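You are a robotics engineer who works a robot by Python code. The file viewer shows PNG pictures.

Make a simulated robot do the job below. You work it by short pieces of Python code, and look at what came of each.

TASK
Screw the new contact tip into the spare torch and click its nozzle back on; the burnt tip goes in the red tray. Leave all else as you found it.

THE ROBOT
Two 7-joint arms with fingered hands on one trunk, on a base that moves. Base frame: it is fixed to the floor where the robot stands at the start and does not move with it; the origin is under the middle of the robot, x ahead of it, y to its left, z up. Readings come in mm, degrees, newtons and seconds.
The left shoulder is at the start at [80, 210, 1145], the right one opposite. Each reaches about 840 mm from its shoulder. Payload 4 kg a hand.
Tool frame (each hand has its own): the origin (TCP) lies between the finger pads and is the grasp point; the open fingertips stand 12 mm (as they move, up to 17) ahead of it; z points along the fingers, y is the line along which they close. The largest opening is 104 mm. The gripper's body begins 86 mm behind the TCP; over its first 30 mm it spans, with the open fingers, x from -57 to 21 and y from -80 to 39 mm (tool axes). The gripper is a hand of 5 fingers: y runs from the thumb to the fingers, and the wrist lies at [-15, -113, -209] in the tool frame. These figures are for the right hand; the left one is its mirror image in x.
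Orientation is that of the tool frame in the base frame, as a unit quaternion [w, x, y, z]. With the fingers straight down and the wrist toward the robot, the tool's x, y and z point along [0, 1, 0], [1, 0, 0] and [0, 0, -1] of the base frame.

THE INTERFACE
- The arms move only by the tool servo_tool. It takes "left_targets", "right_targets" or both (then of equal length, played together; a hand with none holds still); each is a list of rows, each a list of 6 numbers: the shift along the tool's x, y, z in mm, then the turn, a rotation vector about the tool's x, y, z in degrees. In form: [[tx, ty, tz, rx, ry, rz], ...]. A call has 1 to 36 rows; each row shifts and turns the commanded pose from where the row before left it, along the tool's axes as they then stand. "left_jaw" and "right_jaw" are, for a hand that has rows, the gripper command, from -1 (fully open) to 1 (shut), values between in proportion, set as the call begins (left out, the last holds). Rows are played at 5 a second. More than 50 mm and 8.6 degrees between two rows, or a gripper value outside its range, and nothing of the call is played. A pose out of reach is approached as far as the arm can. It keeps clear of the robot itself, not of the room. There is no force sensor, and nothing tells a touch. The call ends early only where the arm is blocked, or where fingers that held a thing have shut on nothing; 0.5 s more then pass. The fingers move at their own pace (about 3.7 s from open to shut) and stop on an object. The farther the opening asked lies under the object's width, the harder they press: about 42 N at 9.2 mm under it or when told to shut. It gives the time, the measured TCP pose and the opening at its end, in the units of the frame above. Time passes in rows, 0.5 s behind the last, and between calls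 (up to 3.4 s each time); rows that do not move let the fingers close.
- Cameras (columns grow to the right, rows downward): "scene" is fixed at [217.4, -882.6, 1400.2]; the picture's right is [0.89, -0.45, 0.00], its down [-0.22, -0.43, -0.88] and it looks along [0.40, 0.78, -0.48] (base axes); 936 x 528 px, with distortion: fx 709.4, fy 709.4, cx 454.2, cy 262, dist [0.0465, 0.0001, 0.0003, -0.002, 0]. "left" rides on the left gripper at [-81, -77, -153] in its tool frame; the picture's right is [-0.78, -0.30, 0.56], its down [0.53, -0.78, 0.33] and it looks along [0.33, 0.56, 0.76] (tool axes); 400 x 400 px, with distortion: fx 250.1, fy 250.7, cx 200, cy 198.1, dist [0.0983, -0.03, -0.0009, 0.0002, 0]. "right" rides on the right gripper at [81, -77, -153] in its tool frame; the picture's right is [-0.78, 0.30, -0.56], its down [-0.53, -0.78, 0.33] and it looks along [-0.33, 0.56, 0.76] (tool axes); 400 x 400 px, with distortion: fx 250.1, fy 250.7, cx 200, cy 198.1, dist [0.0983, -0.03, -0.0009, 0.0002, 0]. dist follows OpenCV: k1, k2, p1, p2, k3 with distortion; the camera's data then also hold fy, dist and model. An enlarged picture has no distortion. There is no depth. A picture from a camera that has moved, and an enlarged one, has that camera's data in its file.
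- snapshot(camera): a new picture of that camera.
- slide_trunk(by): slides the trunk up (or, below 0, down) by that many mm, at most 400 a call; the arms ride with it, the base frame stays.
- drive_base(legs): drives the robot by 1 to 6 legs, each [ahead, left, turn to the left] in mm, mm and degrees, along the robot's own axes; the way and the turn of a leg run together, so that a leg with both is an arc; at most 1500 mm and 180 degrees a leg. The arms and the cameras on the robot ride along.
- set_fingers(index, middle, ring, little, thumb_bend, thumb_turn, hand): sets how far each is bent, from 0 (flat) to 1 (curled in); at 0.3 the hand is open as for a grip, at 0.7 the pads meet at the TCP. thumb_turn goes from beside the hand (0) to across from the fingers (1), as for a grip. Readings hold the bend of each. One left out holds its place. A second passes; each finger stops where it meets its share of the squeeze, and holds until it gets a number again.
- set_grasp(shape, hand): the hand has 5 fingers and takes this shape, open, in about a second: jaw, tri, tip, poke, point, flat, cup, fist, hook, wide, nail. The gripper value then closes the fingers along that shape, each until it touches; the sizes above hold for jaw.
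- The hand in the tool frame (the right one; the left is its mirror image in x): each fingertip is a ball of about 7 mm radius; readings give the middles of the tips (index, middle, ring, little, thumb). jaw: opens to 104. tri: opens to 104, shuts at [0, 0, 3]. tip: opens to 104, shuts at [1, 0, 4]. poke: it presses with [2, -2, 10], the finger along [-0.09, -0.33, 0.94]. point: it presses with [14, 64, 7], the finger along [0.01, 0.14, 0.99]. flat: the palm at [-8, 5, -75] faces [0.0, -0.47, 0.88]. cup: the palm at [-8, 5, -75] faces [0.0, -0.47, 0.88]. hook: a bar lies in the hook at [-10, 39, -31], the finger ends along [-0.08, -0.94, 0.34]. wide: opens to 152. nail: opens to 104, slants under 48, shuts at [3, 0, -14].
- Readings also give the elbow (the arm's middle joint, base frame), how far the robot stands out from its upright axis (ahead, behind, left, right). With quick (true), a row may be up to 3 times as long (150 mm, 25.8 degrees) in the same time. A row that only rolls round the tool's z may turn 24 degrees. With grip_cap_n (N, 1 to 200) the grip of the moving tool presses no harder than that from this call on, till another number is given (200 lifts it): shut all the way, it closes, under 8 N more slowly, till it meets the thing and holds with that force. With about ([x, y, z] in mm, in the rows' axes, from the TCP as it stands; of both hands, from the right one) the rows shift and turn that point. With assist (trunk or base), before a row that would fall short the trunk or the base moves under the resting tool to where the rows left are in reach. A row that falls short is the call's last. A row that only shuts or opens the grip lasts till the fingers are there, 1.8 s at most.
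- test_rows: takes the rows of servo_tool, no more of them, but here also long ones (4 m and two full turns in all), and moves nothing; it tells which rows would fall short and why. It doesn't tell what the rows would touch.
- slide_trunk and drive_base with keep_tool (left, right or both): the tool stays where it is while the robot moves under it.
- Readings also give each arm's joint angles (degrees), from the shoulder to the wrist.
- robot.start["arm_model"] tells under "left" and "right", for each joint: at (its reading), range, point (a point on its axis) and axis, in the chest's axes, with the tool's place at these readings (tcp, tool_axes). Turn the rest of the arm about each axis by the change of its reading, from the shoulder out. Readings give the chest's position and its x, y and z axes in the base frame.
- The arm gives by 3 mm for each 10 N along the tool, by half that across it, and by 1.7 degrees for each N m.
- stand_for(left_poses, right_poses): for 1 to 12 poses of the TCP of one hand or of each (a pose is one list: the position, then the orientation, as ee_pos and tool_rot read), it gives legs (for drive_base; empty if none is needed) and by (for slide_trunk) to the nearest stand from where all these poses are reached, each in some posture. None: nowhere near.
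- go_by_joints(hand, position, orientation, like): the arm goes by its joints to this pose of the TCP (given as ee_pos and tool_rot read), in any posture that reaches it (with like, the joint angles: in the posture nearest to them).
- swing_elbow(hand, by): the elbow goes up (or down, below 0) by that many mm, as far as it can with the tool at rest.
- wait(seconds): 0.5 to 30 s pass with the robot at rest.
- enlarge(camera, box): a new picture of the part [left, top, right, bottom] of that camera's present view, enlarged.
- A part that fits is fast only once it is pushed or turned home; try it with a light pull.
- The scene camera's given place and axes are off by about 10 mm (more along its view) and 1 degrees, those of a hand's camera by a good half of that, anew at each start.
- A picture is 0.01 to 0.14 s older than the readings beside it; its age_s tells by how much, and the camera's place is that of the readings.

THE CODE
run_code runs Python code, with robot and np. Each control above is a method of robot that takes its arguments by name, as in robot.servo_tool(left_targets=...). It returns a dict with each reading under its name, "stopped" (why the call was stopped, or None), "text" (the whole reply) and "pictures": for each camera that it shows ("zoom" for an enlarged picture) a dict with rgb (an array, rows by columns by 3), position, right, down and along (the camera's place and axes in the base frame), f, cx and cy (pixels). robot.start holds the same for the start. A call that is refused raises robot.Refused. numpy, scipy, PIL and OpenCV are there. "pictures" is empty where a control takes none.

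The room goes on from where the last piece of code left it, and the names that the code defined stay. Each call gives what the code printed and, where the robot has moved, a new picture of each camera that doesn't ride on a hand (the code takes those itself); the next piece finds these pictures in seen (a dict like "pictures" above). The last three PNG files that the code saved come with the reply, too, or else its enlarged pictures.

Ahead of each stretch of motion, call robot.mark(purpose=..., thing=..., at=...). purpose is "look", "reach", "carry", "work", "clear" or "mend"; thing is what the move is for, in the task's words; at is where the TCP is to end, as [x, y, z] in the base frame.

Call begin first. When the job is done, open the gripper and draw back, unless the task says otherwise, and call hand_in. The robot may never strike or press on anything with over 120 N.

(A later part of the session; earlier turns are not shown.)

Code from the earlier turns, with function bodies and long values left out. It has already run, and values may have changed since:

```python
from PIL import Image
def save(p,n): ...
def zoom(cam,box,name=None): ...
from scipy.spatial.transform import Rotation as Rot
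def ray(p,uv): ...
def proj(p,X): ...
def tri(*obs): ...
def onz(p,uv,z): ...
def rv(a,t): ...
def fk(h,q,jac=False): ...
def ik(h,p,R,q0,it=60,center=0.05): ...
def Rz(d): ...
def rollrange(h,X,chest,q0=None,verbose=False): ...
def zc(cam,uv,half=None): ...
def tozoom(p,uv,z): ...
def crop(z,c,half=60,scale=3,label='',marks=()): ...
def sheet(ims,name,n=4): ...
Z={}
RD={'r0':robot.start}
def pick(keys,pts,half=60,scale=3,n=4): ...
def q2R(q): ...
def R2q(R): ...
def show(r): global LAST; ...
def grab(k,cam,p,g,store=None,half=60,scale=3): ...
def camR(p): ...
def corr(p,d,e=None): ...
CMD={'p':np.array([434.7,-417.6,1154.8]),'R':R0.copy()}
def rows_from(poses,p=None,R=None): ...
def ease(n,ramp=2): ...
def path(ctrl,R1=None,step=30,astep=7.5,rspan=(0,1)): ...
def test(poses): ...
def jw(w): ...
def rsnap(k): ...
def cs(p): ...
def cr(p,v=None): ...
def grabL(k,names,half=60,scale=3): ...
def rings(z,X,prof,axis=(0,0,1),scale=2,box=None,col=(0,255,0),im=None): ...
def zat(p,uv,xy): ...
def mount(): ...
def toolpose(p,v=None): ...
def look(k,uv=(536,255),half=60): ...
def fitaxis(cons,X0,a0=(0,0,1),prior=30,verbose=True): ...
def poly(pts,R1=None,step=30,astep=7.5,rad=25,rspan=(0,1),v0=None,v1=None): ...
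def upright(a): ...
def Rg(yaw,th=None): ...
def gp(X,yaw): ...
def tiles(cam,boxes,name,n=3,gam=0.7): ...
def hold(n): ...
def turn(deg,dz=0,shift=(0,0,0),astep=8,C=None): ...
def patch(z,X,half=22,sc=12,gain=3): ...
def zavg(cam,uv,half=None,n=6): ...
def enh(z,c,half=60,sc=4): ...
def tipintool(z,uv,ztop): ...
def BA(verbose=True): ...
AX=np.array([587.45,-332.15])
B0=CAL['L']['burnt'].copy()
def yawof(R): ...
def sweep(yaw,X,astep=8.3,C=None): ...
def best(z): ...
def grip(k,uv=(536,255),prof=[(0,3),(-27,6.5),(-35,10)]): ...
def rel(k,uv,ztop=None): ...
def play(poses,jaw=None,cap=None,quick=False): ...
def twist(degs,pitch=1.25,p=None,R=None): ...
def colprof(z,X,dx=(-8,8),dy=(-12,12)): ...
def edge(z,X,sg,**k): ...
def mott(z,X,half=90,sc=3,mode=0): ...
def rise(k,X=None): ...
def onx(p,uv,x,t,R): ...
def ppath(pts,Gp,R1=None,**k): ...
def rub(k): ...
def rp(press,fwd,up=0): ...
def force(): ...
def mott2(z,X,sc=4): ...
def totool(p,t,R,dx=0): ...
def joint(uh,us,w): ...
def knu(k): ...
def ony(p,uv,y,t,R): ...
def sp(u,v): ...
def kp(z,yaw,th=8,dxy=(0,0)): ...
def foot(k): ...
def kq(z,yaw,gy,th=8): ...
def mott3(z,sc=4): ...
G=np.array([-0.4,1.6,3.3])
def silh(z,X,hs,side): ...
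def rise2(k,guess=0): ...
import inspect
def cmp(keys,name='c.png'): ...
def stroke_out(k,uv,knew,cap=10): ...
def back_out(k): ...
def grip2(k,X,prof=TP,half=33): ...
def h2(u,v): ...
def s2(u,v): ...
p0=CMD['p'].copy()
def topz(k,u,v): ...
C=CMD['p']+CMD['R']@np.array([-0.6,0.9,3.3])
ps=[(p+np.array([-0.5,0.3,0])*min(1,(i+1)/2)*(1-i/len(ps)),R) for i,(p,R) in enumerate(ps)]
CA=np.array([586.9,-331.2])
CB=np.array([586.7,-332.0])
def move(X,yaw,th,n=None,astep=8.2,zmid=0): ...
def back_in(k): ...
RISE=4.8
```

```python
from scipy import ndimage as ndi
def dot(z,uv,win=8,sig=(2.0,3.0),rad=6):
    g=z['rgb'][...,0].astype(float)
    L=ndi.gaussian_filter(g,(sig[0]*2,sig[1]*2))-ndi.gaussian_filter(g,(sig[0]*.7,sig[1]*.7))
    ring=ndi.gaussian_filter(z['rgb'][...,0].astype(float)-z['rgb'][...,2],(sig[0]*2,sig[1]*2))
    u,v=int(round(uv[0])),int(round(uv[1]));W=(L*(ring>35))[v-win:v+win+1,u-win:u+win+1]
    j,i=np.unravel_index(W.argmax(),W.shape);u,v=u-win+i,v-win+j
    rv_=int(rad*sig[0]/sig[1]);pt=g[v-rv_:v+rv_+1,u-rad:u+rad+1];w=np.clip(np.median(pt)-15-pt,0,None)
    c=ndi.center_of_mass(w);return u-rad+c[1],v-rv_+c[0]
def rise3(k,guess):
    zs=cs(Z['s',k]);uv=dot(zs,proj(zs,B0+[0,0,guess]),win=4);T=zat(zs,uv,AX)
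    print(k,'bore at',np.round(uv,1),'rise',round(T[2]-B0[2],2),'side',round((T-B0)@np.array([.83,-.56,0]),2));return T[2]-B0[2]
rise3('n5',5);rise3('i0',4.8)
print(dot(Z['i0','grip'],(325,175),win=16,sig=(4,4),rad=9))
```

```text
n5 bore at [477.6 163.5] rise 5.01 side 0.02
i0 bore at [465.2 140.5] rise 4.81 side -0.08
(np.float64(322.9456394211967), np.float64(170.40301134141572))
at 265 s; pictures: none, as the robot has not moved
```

```python
def stroke_in(k,knew,cap=8):
    z=Z[k,'grip'];t,R=toolpose(z);tb=0.5*(t+RD[k]['right_ee_pos'])
    uv=dot(z,proj(cr(z),B0+[0,0,RISE]+(t-tb)),win=16,sig=(4,4),rad=9)
    d=rel(k,(2*uv[0]+.5,2*uv[1]+.5),B0[2]+RISE);print(np.round(uv));d=np.clip(d,-2.5,2.5)
    p0=CMD['p'].copy();p1=p0+0.7*d+[0,0,-0.5];g1=p1+CMD['R']@G
    robot.mark(purpose='work',thing='new contact tip',at=gp([*CB,g1[2]-0.7],-95)[0].tolist())
    CMD['p']=p1;ps=[(p1,CMD['R'])]*4+turn(-175,-0.7,shift=(*(CB-g1[:2]),0),C=np.array([*g1[:2],0]));CMD['p']=p0
    r=play(ps,jaw=1,cap=cap);grip(knew);return r
RISE=4.81;stroke_in('i0','i1');RISE-=.5;back_in('i2');RISE=rise3('i2',RISE)
```

```text
tip - G: base [-0.55  1.09  0.  ] tool [0.74 0.97 0.08]
[323. 170.]
t 271.4 stopped None pos [588.7, -331.1, 1052.0] yaw -95.0 z [0.0, -0.092, -0.996] w 0.3
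 tips [[9.3, 1.7, 4.2], [-9.3, 6.6, 3.4], [-24.6, -4.4, -65.4], [-37.0, -6.5, -69.9], [-0.2, -7.4, 3.2]] bend [0.7, 0.7, 1.0, 1.0, 0.7, 1.0]
 q [27.3, 94.1, -102.5, 59.6, 65.2, -105.7, 123.8] elbow [334.3, -365.2, 1302.5] chest [5.4, -1.2, 1275.8]
 G at [ 587.64 -332.5  1048.83] cmd G [ 586.7 -332.  1049.6] rot [-0.25 -0.37  0.08] chest [0.0038, -0.0003, 1.0]
t 277.4 stopped None pos [586.6, -335.1, 1052.7] yaw 80.4 z [0.017, 0.087, -0.996] w 20.2
 tips [[9.0, 16.9, 4.0], [-7.6, 18.1, 4.5], [-24.5, -6.1, -55.2], [-36.3, -7.2, -62.5], [0.3, -18.1, 3.0]] bend [0.63, 0.62, 0.95, 0.96, 0.63, 1.0]
 q [44.7, 84.5, -80.0, 36.1, 120.7, -90.6, -89.1] elbow [277.3, -432.5, 1242.6] chest [4.3, -2.7, 1274.4]
 G at [ 587.35 -332.93 1050.03] cmd G [ 586.9  -331.2  1050.31] rot [-0.02 -0.14  0.4 ] chest [0.0032, -0.0015, 1.0]
i2 bore at [465.  143.4] rise 4.24 side -0.09
at 277 s; pictures: scene, i1.png, i2.png
```

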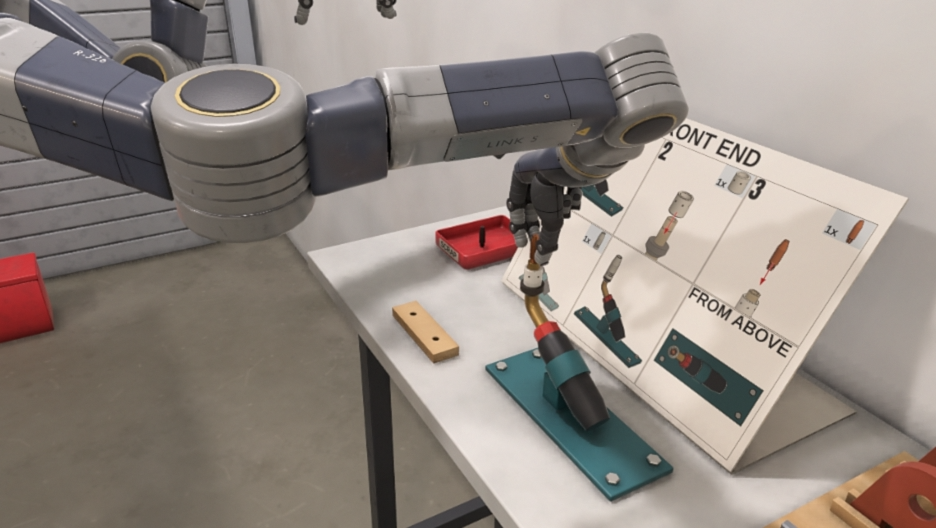

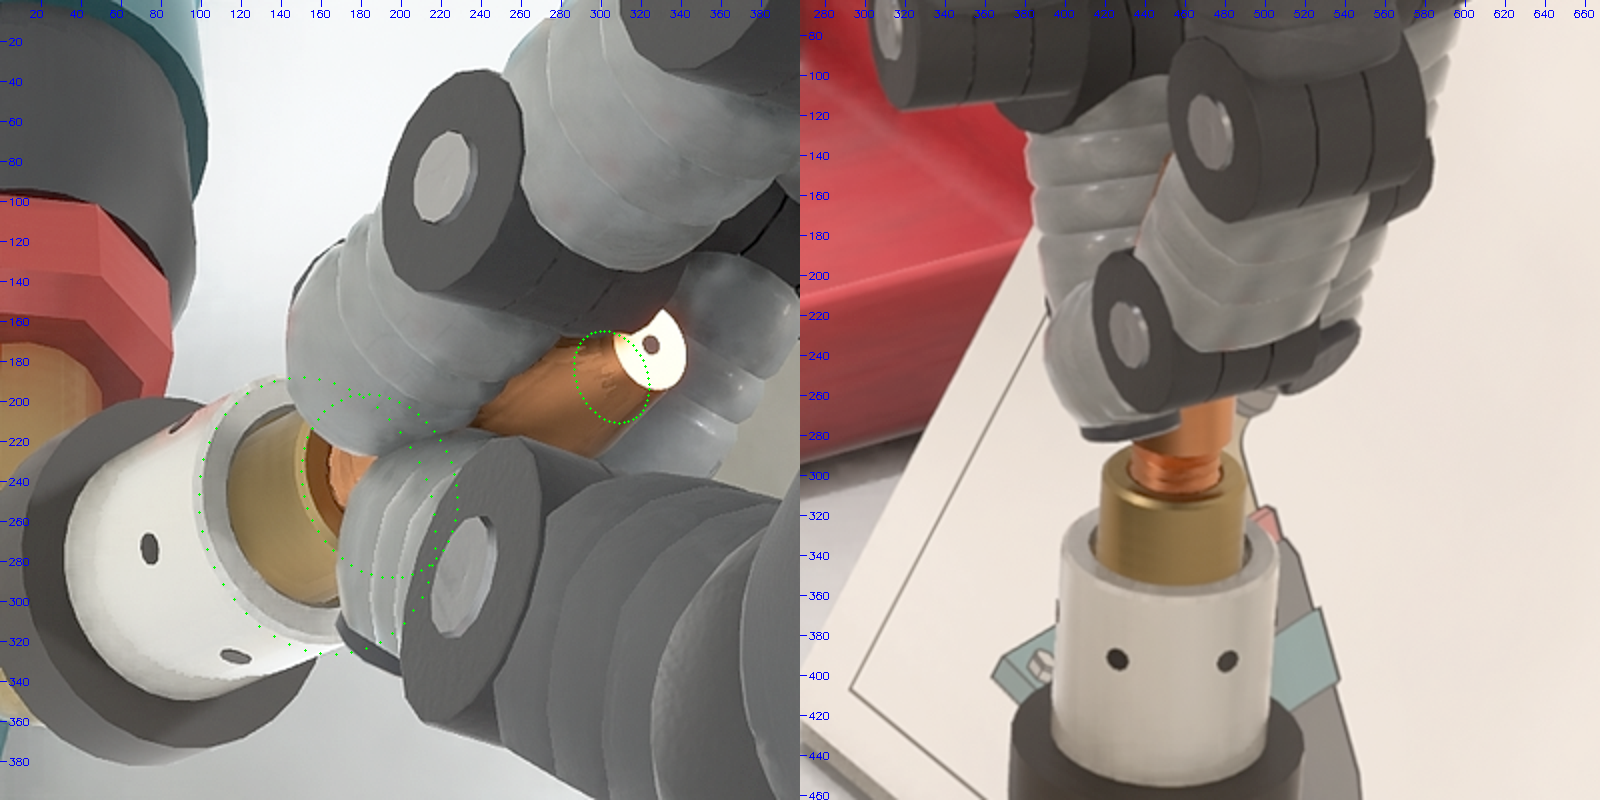

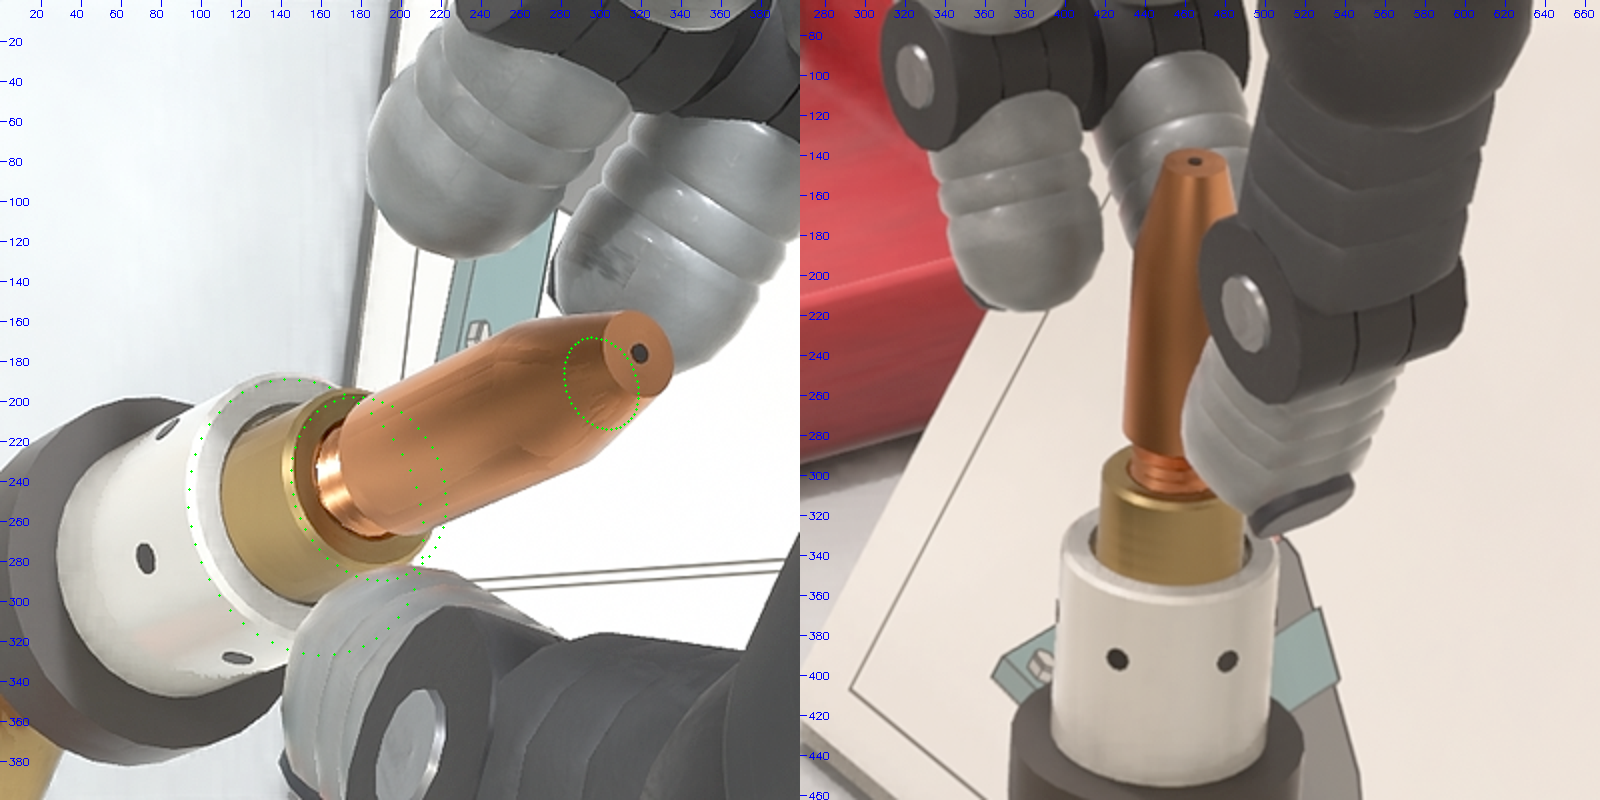

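```python
CB=np.array([586.7,-332.7]);NI=2
import io,contextlib
def cycle(cap=6):
    global NI,RISE
    r0=RISE;buf=io.StringIO()
    with contextlib.redirect_stdout(buf):
        r=stroke_in(f'i{NI}',f'i{NI+1}',cap);tips=r['right_fingertips']
        if not r['stopped']:
            RISE=max(0,RISE-.5);back_in(f'i{NI+2}')
    if r['stopped'] or LAST['stopped']: print(buf.getvalue());return False
    NI+=2;print('t',LAST['time'],'tips',tips[0],tips[1],tips[4]);RISE=rise3(f'i{NI}',RISE)
    return 0.3<r0-RISE<0.75
for j in range(3):
    if not cycle():break
```

```text
t 290.0 tips [8.5, 6.1, 4.1] [-8.3, 6.1, 2.4] [-0.4, -9.1, 3.2]
i4 bore at [464.8 146. ] rise 3.71 side -0.09
t 303.1 tips [8.9, 6.3, 3.7] [-8.8, 7.7, 4.4] [2.1, -9.1, 2.8]
i6 bore at [464.6 148.9] rise 3.14 side -0.09
t 315.8 tips [9.3, 6.9, 3.9] [-9.4, 4.9, 3.4] [0.4, -10.3, 2.9]
i8 bore at [464.5 151.8] rise 2.57 side -0.08
at 316 s; pictures: scene, i6.png, i7.png, i8.png
```

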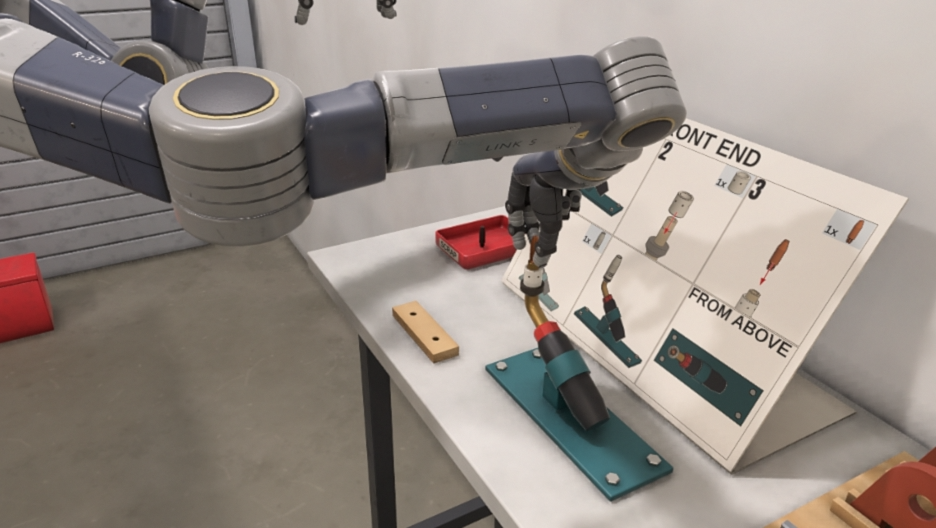

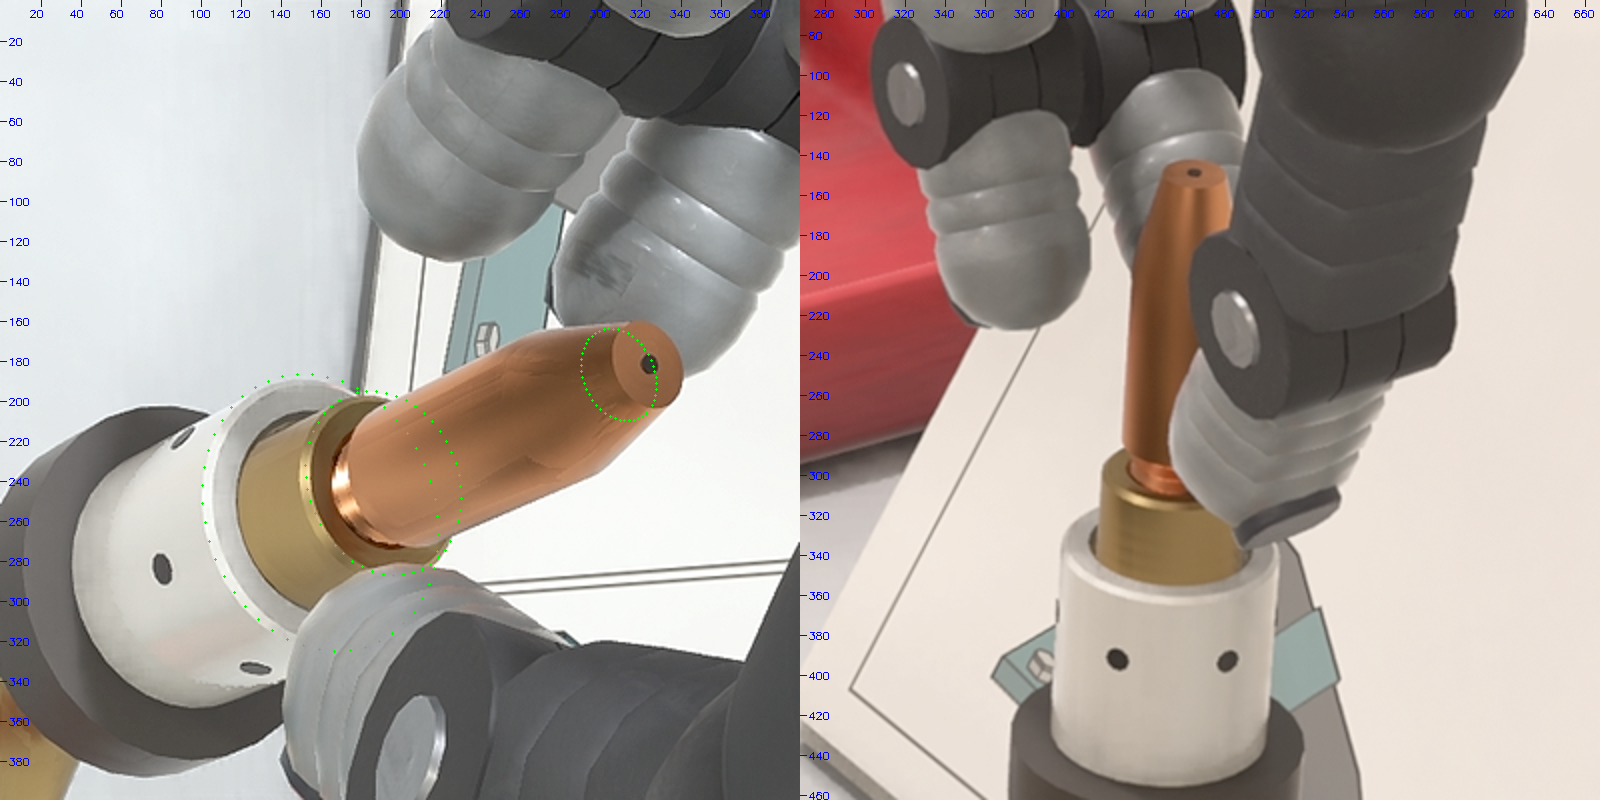

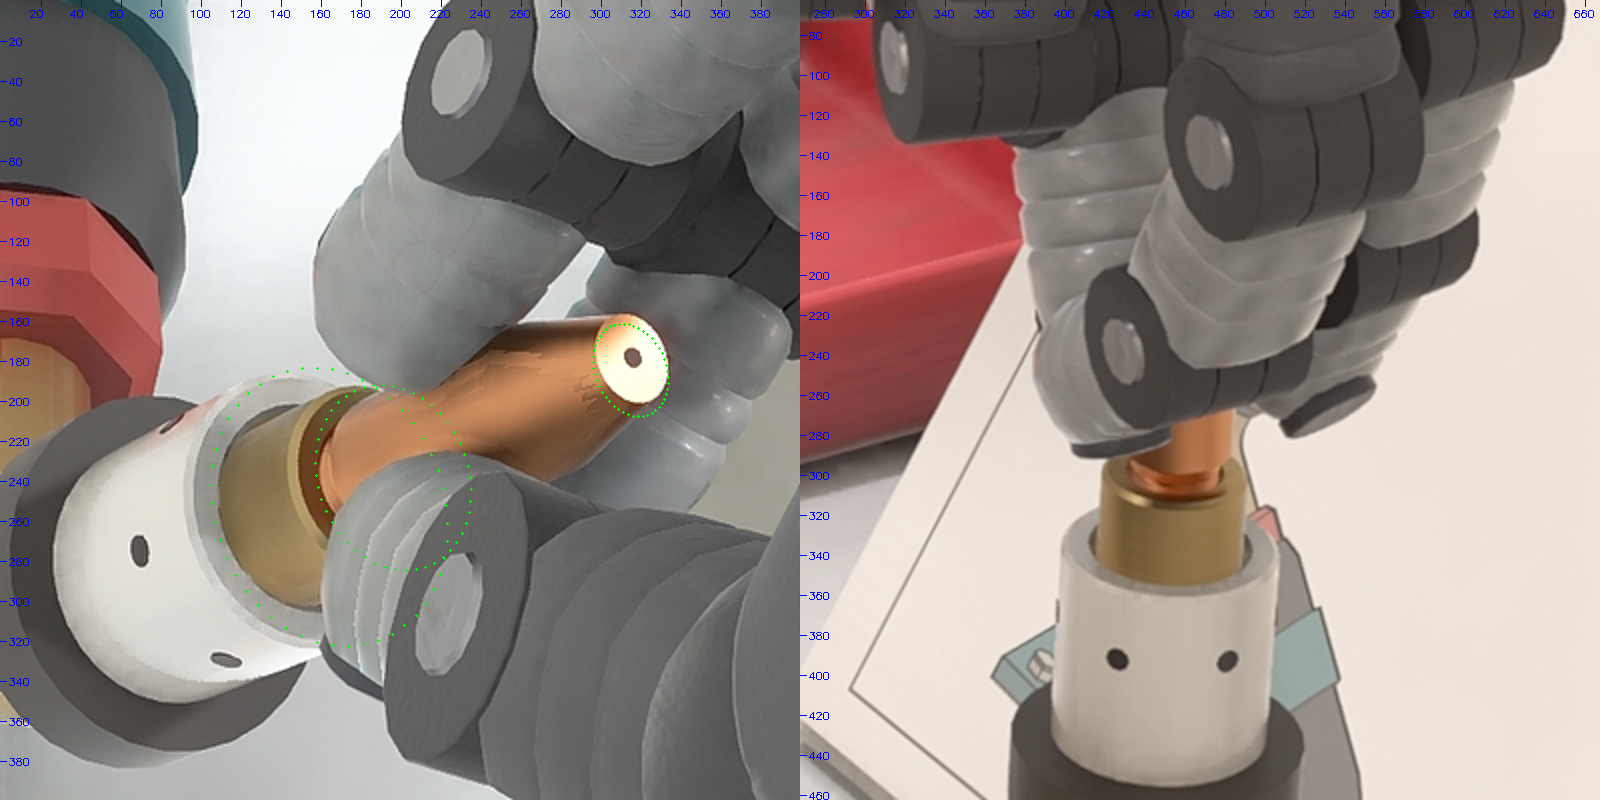

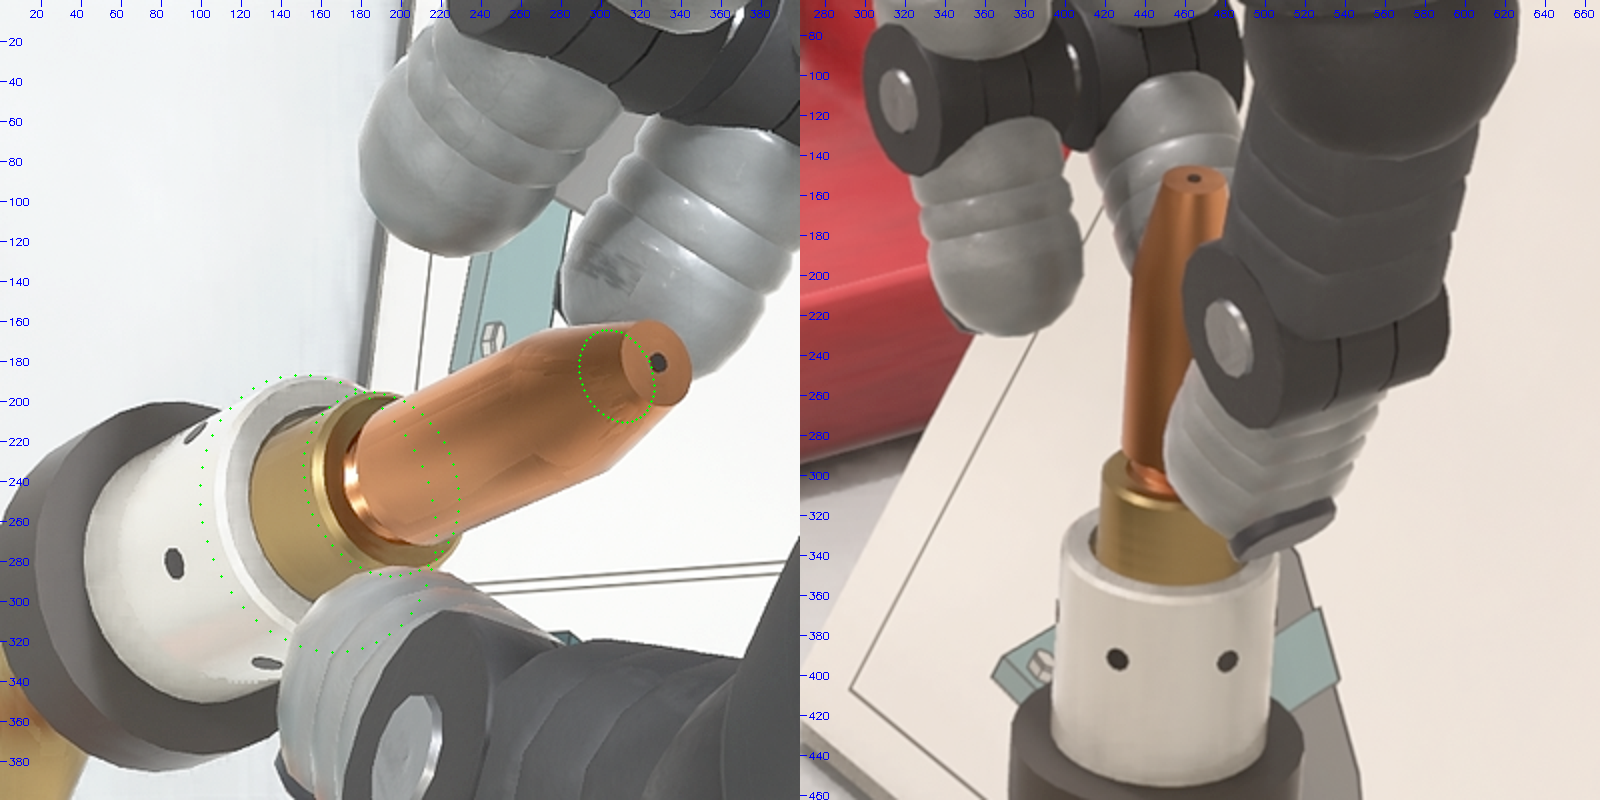

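```python
import os
for j in range(3):
    if not cycle():break
for k in (NI-1,NI-2,NI-3,NI-4,NI-5):
    if os.path.exists(f'i{k}.png'): os.remove(f'i{k}.png')
```

```text
t 327.8 tips [9.1, 6.3, 3.7] [-8.7, 6.5, 3.1] [0.1, -9.1, 2.6]
i10 bore at [464.2 154.7] rise 1.98 side -0.1
t 341.3 tips [8.7, 6.8, 4.1] [-8.7, 6.8, 4.2] [0.6, -8.3, 4.1]
i12 bore at [464.1 157.6] rise 1.41 side -0.08
t 353.4 tips [8.7, 5.9, 3.8] [-7.8, 6.0, 3.8] [1.2, -9.2, 2.1]
i14 bore at [464.  160.6] rise 0.81 side -0.07
at 353 s; pictures: scene, i14.png
```

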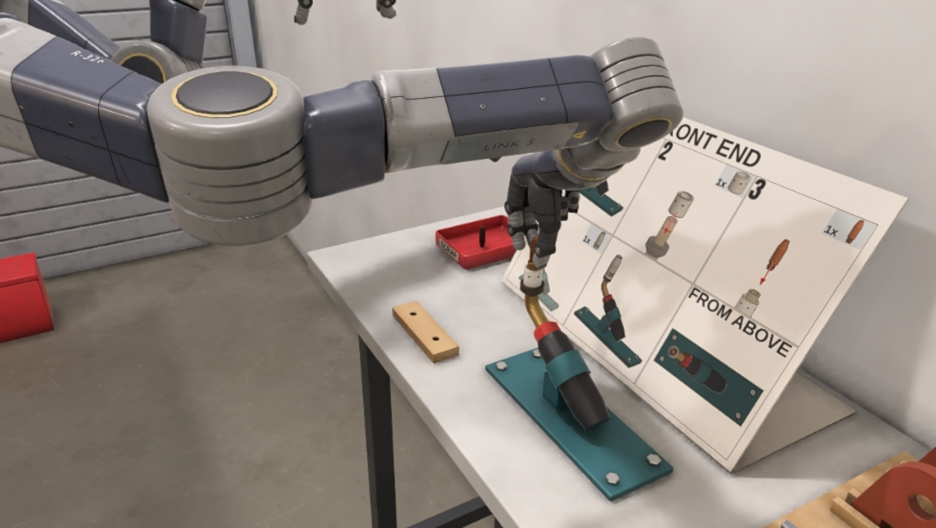

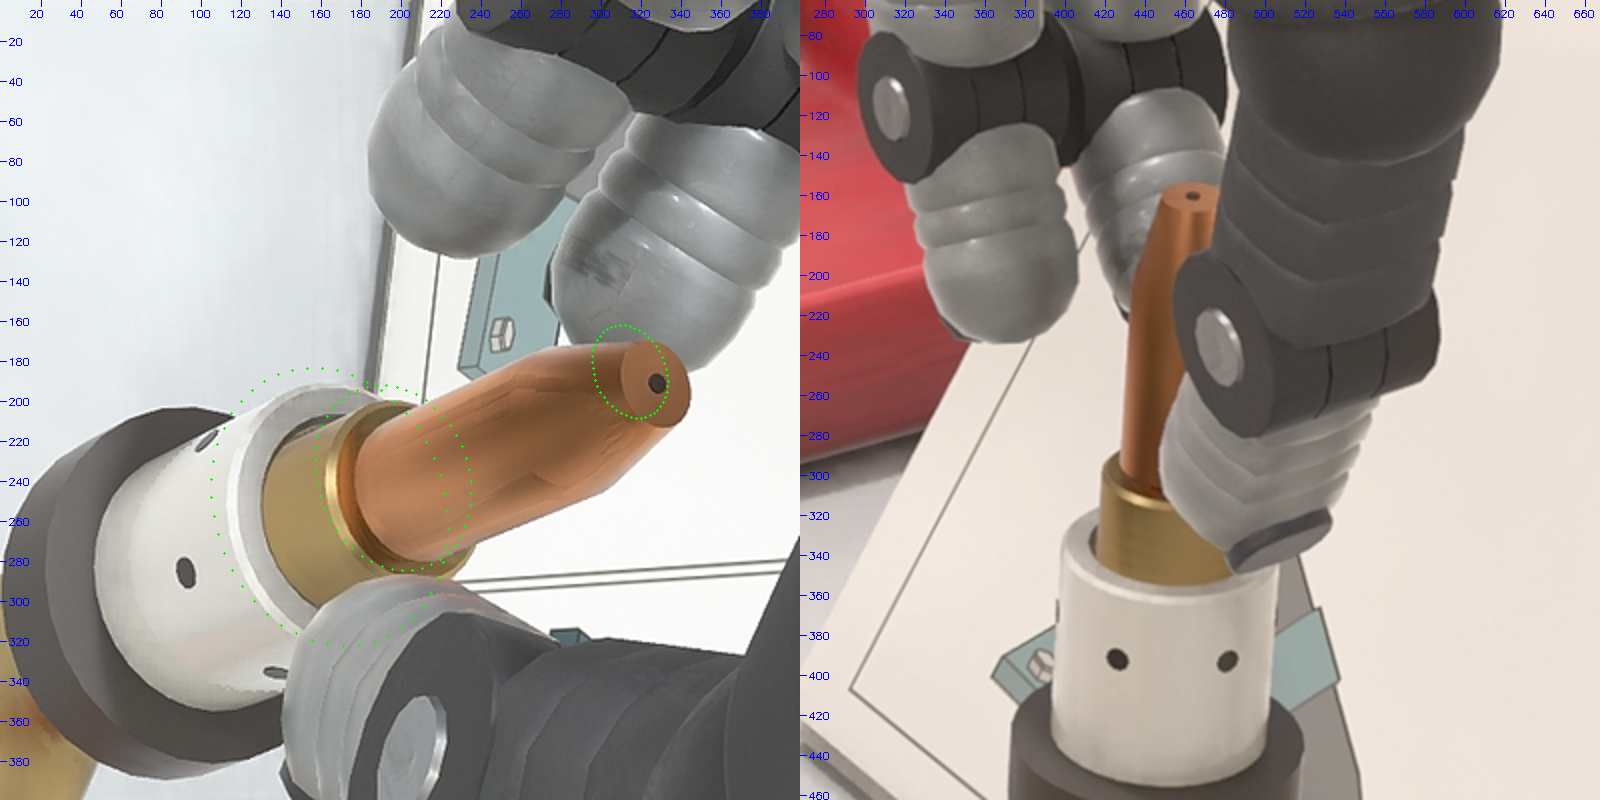

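```python
print(best(Z['i14','grip'])[2]-CMD['p'])
CB=CB+[0.6,-0.6];CA=CA+[0.8,-0.8]
cycle()
```

```text
[-1.43  0.02  0.01]
t 365.4 tips [8.5, 6.5, 4.3] [-9.0, 7.0, 3.9] [0.2, -9.4, 2.6]
i16 bore at [463.8 163.3] rise 0.26 side -0.07
at 365 s; pictures: scene, i15.png, i16.png
```

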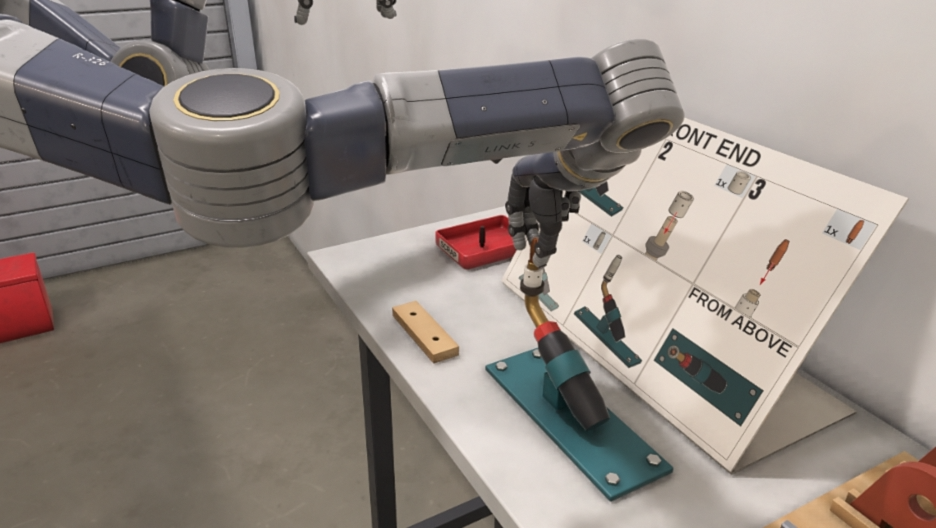

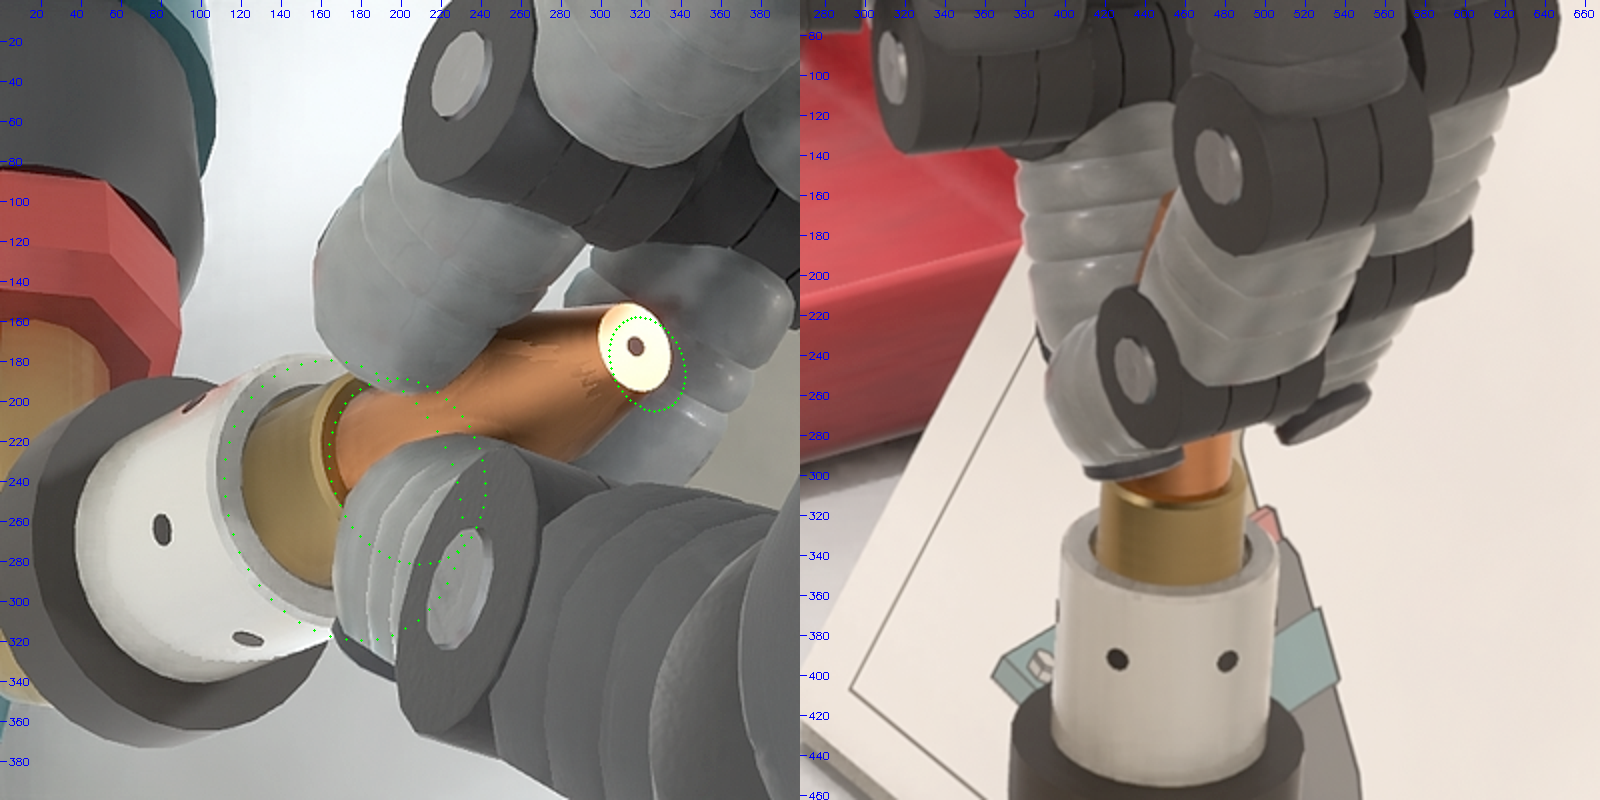

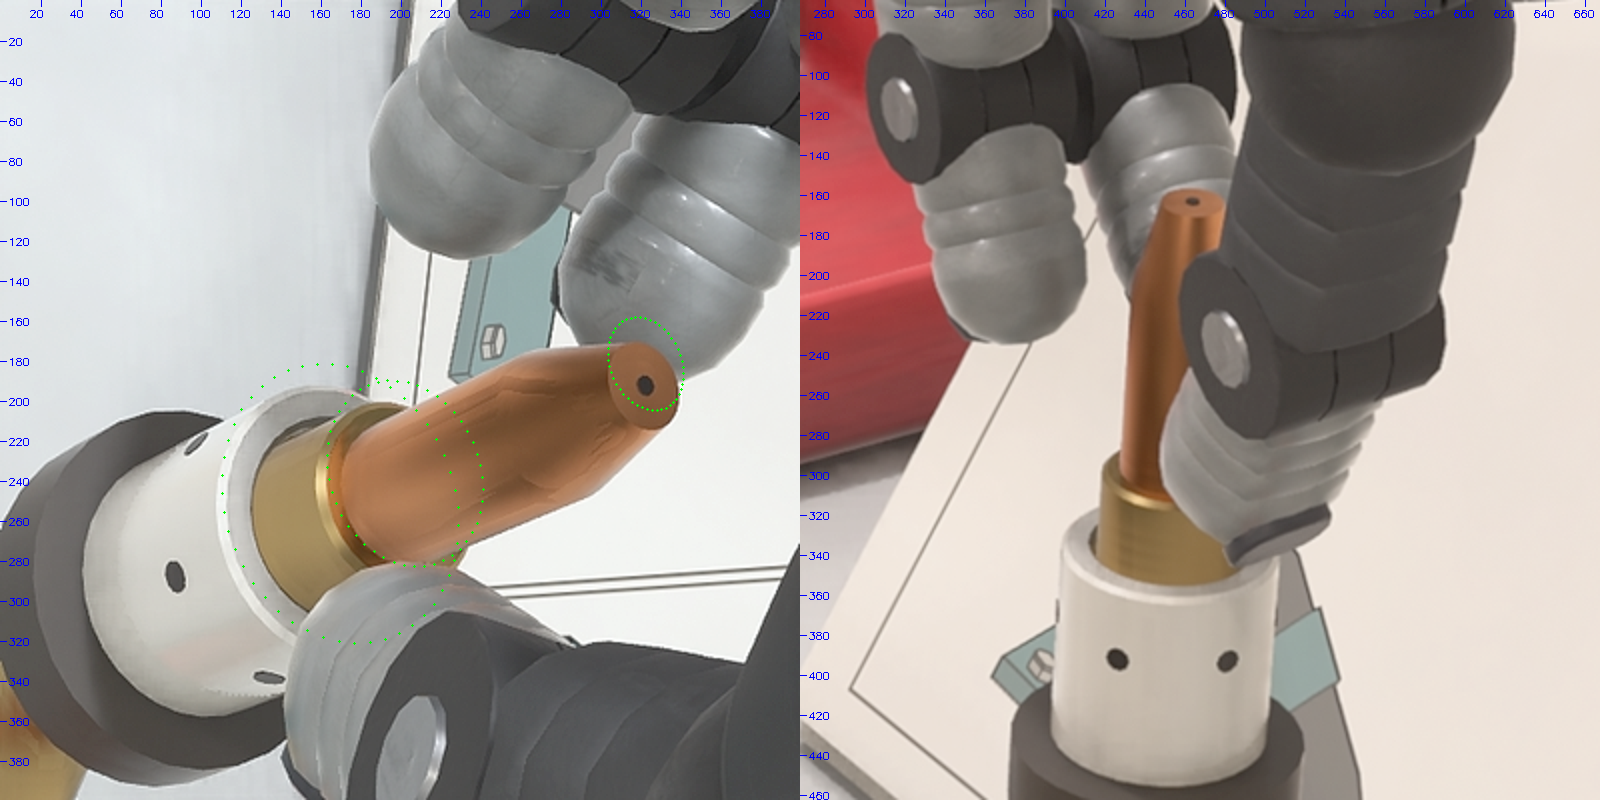

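```python
CB=CB+[0.3,-0.6]
stroke_in('i16','i17',cap=10)
```

```text
tip - G: base [-0.09 -1.6   0.  ] tool [-0.19 -1.59 -0.14]
[322. 192.]
t 371.1 stopped None pos [587.8, -328.8, 1047.6] yaw -94.7 z [-0.002, -0.094, -0.996] w 1.9
 tips [[6.7, -0.9, 1.4], [-8.9, 6.9, 4.3], [-24.8, -3.2, -66.8], [-36.2, -5.7, -71.1], [-6.4, -5.0, 1.1]] bend [0.73, 0.69, 1.0, 1.0, 0.69, 1.0]
 q [26.8, 94.8, -104.9, 59.6, 67.0, -104.4, 124.5] elbow [334.3, -366.4, 1303.3] chest [5.1, -1.4, 1275.7]
 G at [ 587.48 -330.3  1043.67] cmd G [ 587.6  -333.9  1045.11] rot [-0.45 -0.39  0.43] chest [0.004, -0.0004, 1.0]
at 371 s; pictures: scene, i17.png
```

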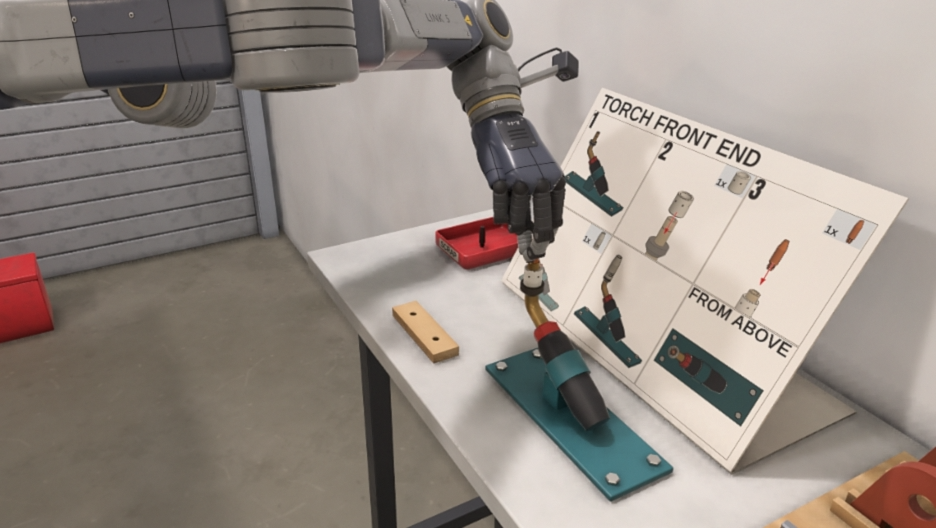

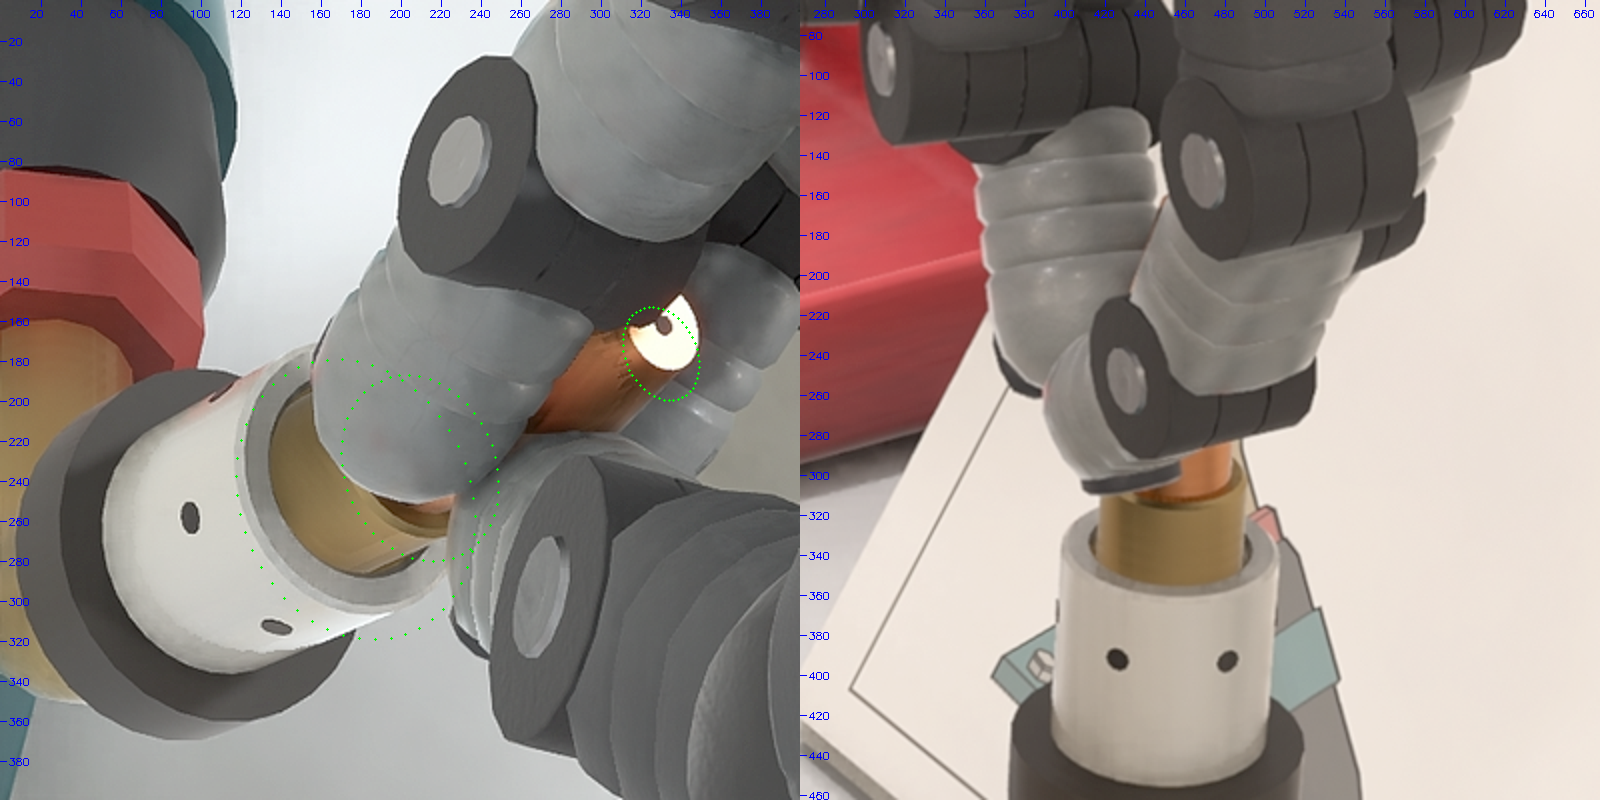

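```python
robot.mark(purpose='clear',thing='new contact tip',at=(CMD['p']+[0,0,40]).tolist())
play(hold(3)+poly([CMD['p']+[0,-1,40]],step=15),jaw=jw(24));grip('i18');rise3('i18',0)
zs=zavg('scene',(536,255),None,12);Z['s','i18b']=zs;rise3('i18b',0)
print([k for k in Z.keys() if isinstance(k,tuple) and k[0]=='s'])
```

```text
t 374.4 stopped None pos [587.9, -333.2, 1086.9] yaw -94.9 z [-0.008, -0.092, -0.996] w 26.0
 tips [[8.7, 19.5, 3.2], [-9.1, 19.1, 3.7], [-25.0, -7.2, -56.0], [-35.7, -8.2, -62.1], [-1.1, -19.5, 2.8]] bend [0.61, 0.61, 0.95, 0.96, 0.6, 1.0]
 q [27.2, 99.1, -103.6, 59.3, 69.5, -106.9, 121.6] elbow [332.9, -366.4, 1326.3] chest [3.7, -2.6, 1274.6]
 G at [ 587.04 -335.33 1083.77] cmd G [ 587.6  -334.9  1085.11] rot [-0.31 -0.    0.07] chest [0.0032, -0.0011, 1.0]
i18 bore at [463.8 163.9] rise 0.15 side -0.07
i18b bore at [463.8 163.9] rise 0.15 side -0.07
[('s', 'noz'), ('s', 'tip'), ('s', 'b1'), ('s', 'b3'), ('s', 'c1'), ('s', 'c2'), ('s', 'c3'), ('s', 'c4'), ('s', 'hand0'), ('s', 'b4'), ('s', 'hole'), ('s', 'c6'), ('s', 'c7'), ('s', 'hand1'), ('s', 'hand2'), ('s', 'r4'), ('s', 'r5'), ('s', 'r6'), ('s', 'burnt0'), ('s', 'r8'), ('s', 'g0'), ('s', 'g1'), ('s', 'g2'), ('s', 'g2b'), ('s', 'g3'), ('s', 'g4'), ('s', 'g5'), ('s', 'g6'), ('s', 'g7'), ('s', 'burnt'), ('s', 'g8'), ('s', 'g9'), ('s', 'g10'), ('s', 'g11'), ('s', 'g12'), ('s', 'g13'), ('s', 'g14'), ('s', 'g15'), ('s', 'g16'), ('s', 'g17'), ('s', 'g18'), ('s', 'g19'), ('s', 'g20'), ('s', 'g21'), ('s', 'g22'), ('s', 'g23'), ('s', 'g24'), ('s', 'f0'), ('s', 'f1'), ('s', 'f2'), ('s', 'f3'), ('s', 'f4'), ('s', 'f5'), ('s', 'f6'), ('s', 'f7'), ('s', 'f8'), ('s', 'f9'), ('s', 'k0'), ('s', 'k1'), ('s', 'k2'), ('s', 'k3'), ('s', 'k4'), ('s', 'k5'), ('s', 'k6'), ('s', 'k7'), ('s', 'k8'), ('s', 'u0'), ('s',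 'u1'), ('s', 'u2'), ('s', 'u3'), ('s', 'u4'), ('s', 'u5'), ('s', 'u6'), ('s', 'u7'), ('s', 'u8'), ('s', 'u9'), ('s', 'u10'), ('s', 'u11'), ('s', 'u12'), ('s', 'u13'), ('s', 'u14'), ('s', 'u15'), ('s', 'u16'), ('s', 'u17'), ('s', 'u18'), ('s', 'u19'), ('s', 'u20'), ('s', 'u21'), ('s', 'u22'), ('s', 'u23'), ('s', 'u24'), ('s', 'n1'), ('s', 'n2'), ('s', 'n3'), ('s', 'n4'), ('s', 'n5'), ('s', 'n6'), ('s', 'i0'), ('s', 'i1'), ('s', 'i2'), ('s', 'i3'), ('s', 'i4'), ('s', 'i5'), ('s', 'i6'), ('s', 'i7'), ('s', 'i8'), ('s', 'i9'), ('s', 'i10'), ('s', 'i11'), ('s', 'i12'), ('s', 'i13'), ('s', 'i14'), ('s', 'i15'), ('s', 'i16'), ('s', 'i17'), ('s', 'i18'), ('s', 'i18b')]
at 374 s; pictures: scene, i18.png
```

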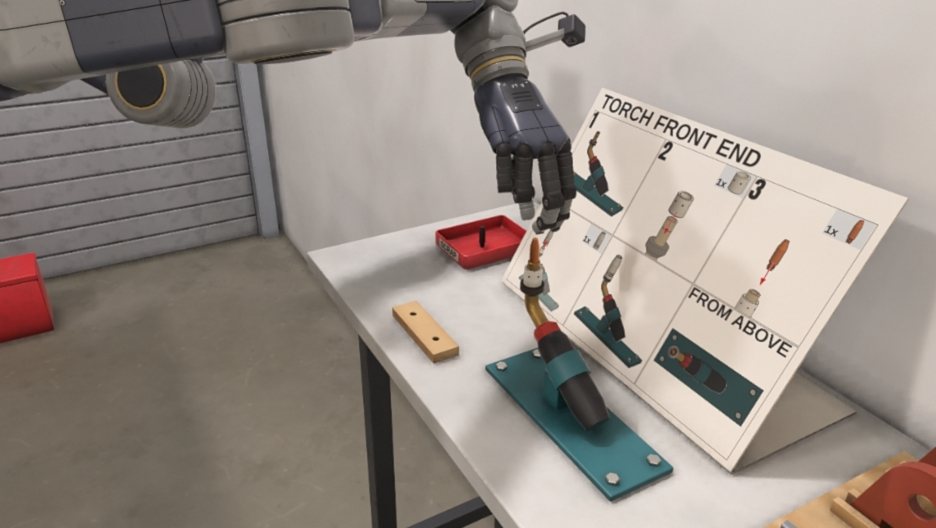

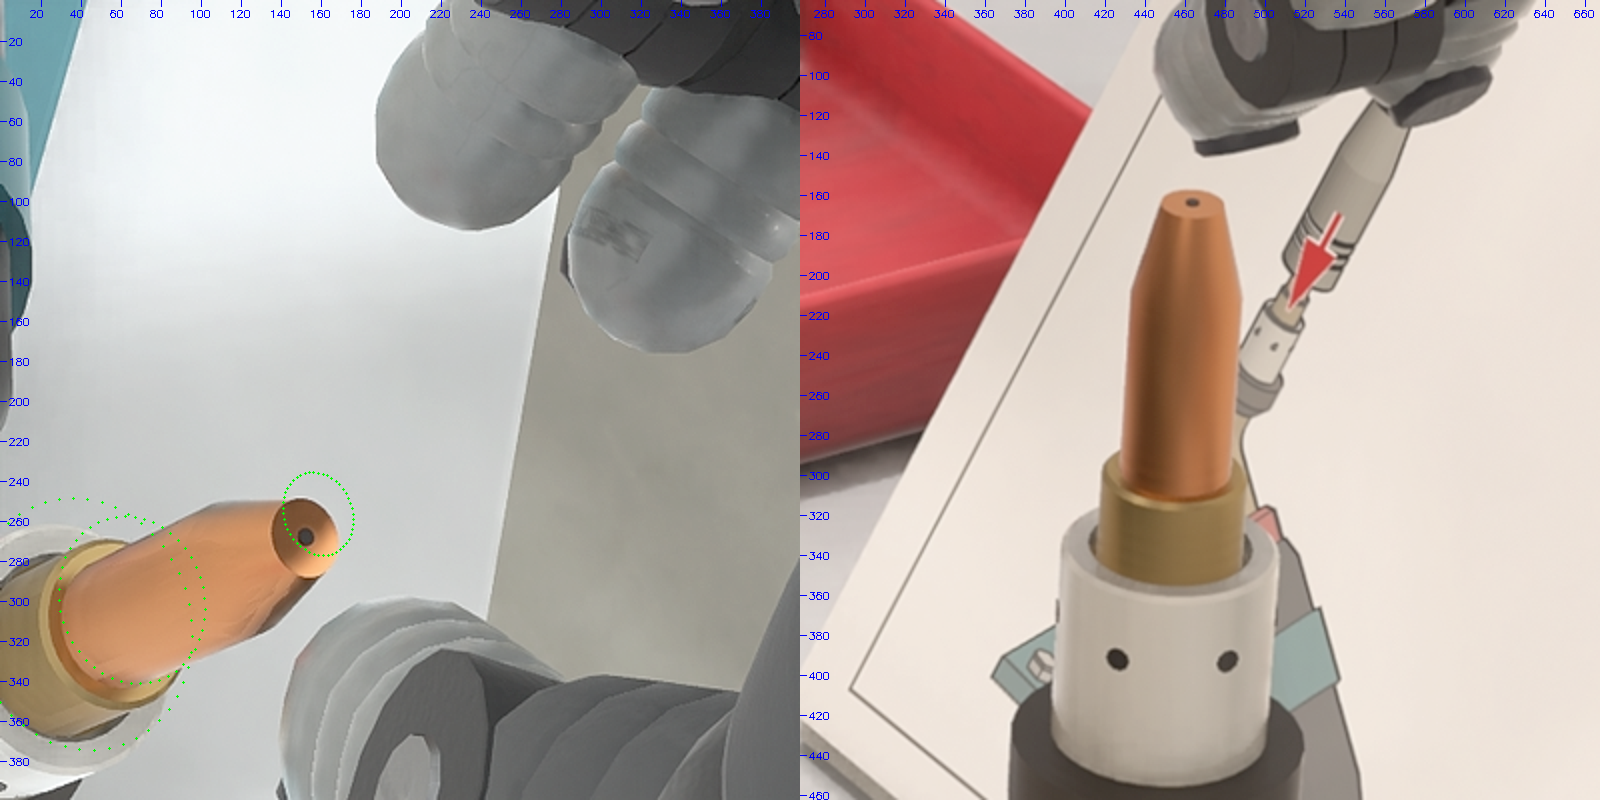

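```python
for k in ['k%d'%i for i in range(9)]:
    r=RD[k];R=q2R(r['right_tool_rot']);t=np.array(r['right_ee_pos']);t=0.5*(t+toolpose(Z[k,'grip'])[0])
    print(k,r['time'],np.round(t,1),'yaw',round(np.degrees(np.arctan2(-R[0,0],R[1,0])),1),'tip top in tool',R.T@(B0-t),r['right_bend'],r['chest axes'][2])
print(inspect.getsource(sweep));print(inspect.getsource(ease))
sheet([np.array(Image.open(f'k{i}.png').resize((800,400))) for i in range(8)],'c.png',2)
```

```text
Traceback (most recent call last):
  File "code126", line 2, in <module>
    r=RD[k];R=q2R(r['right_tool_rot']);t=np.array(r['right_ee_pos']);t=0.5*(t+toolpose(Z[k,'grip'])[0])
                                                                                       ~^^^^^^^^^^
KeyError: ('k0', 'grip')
at 374 s; pictures: none, as the robot has not moved
```

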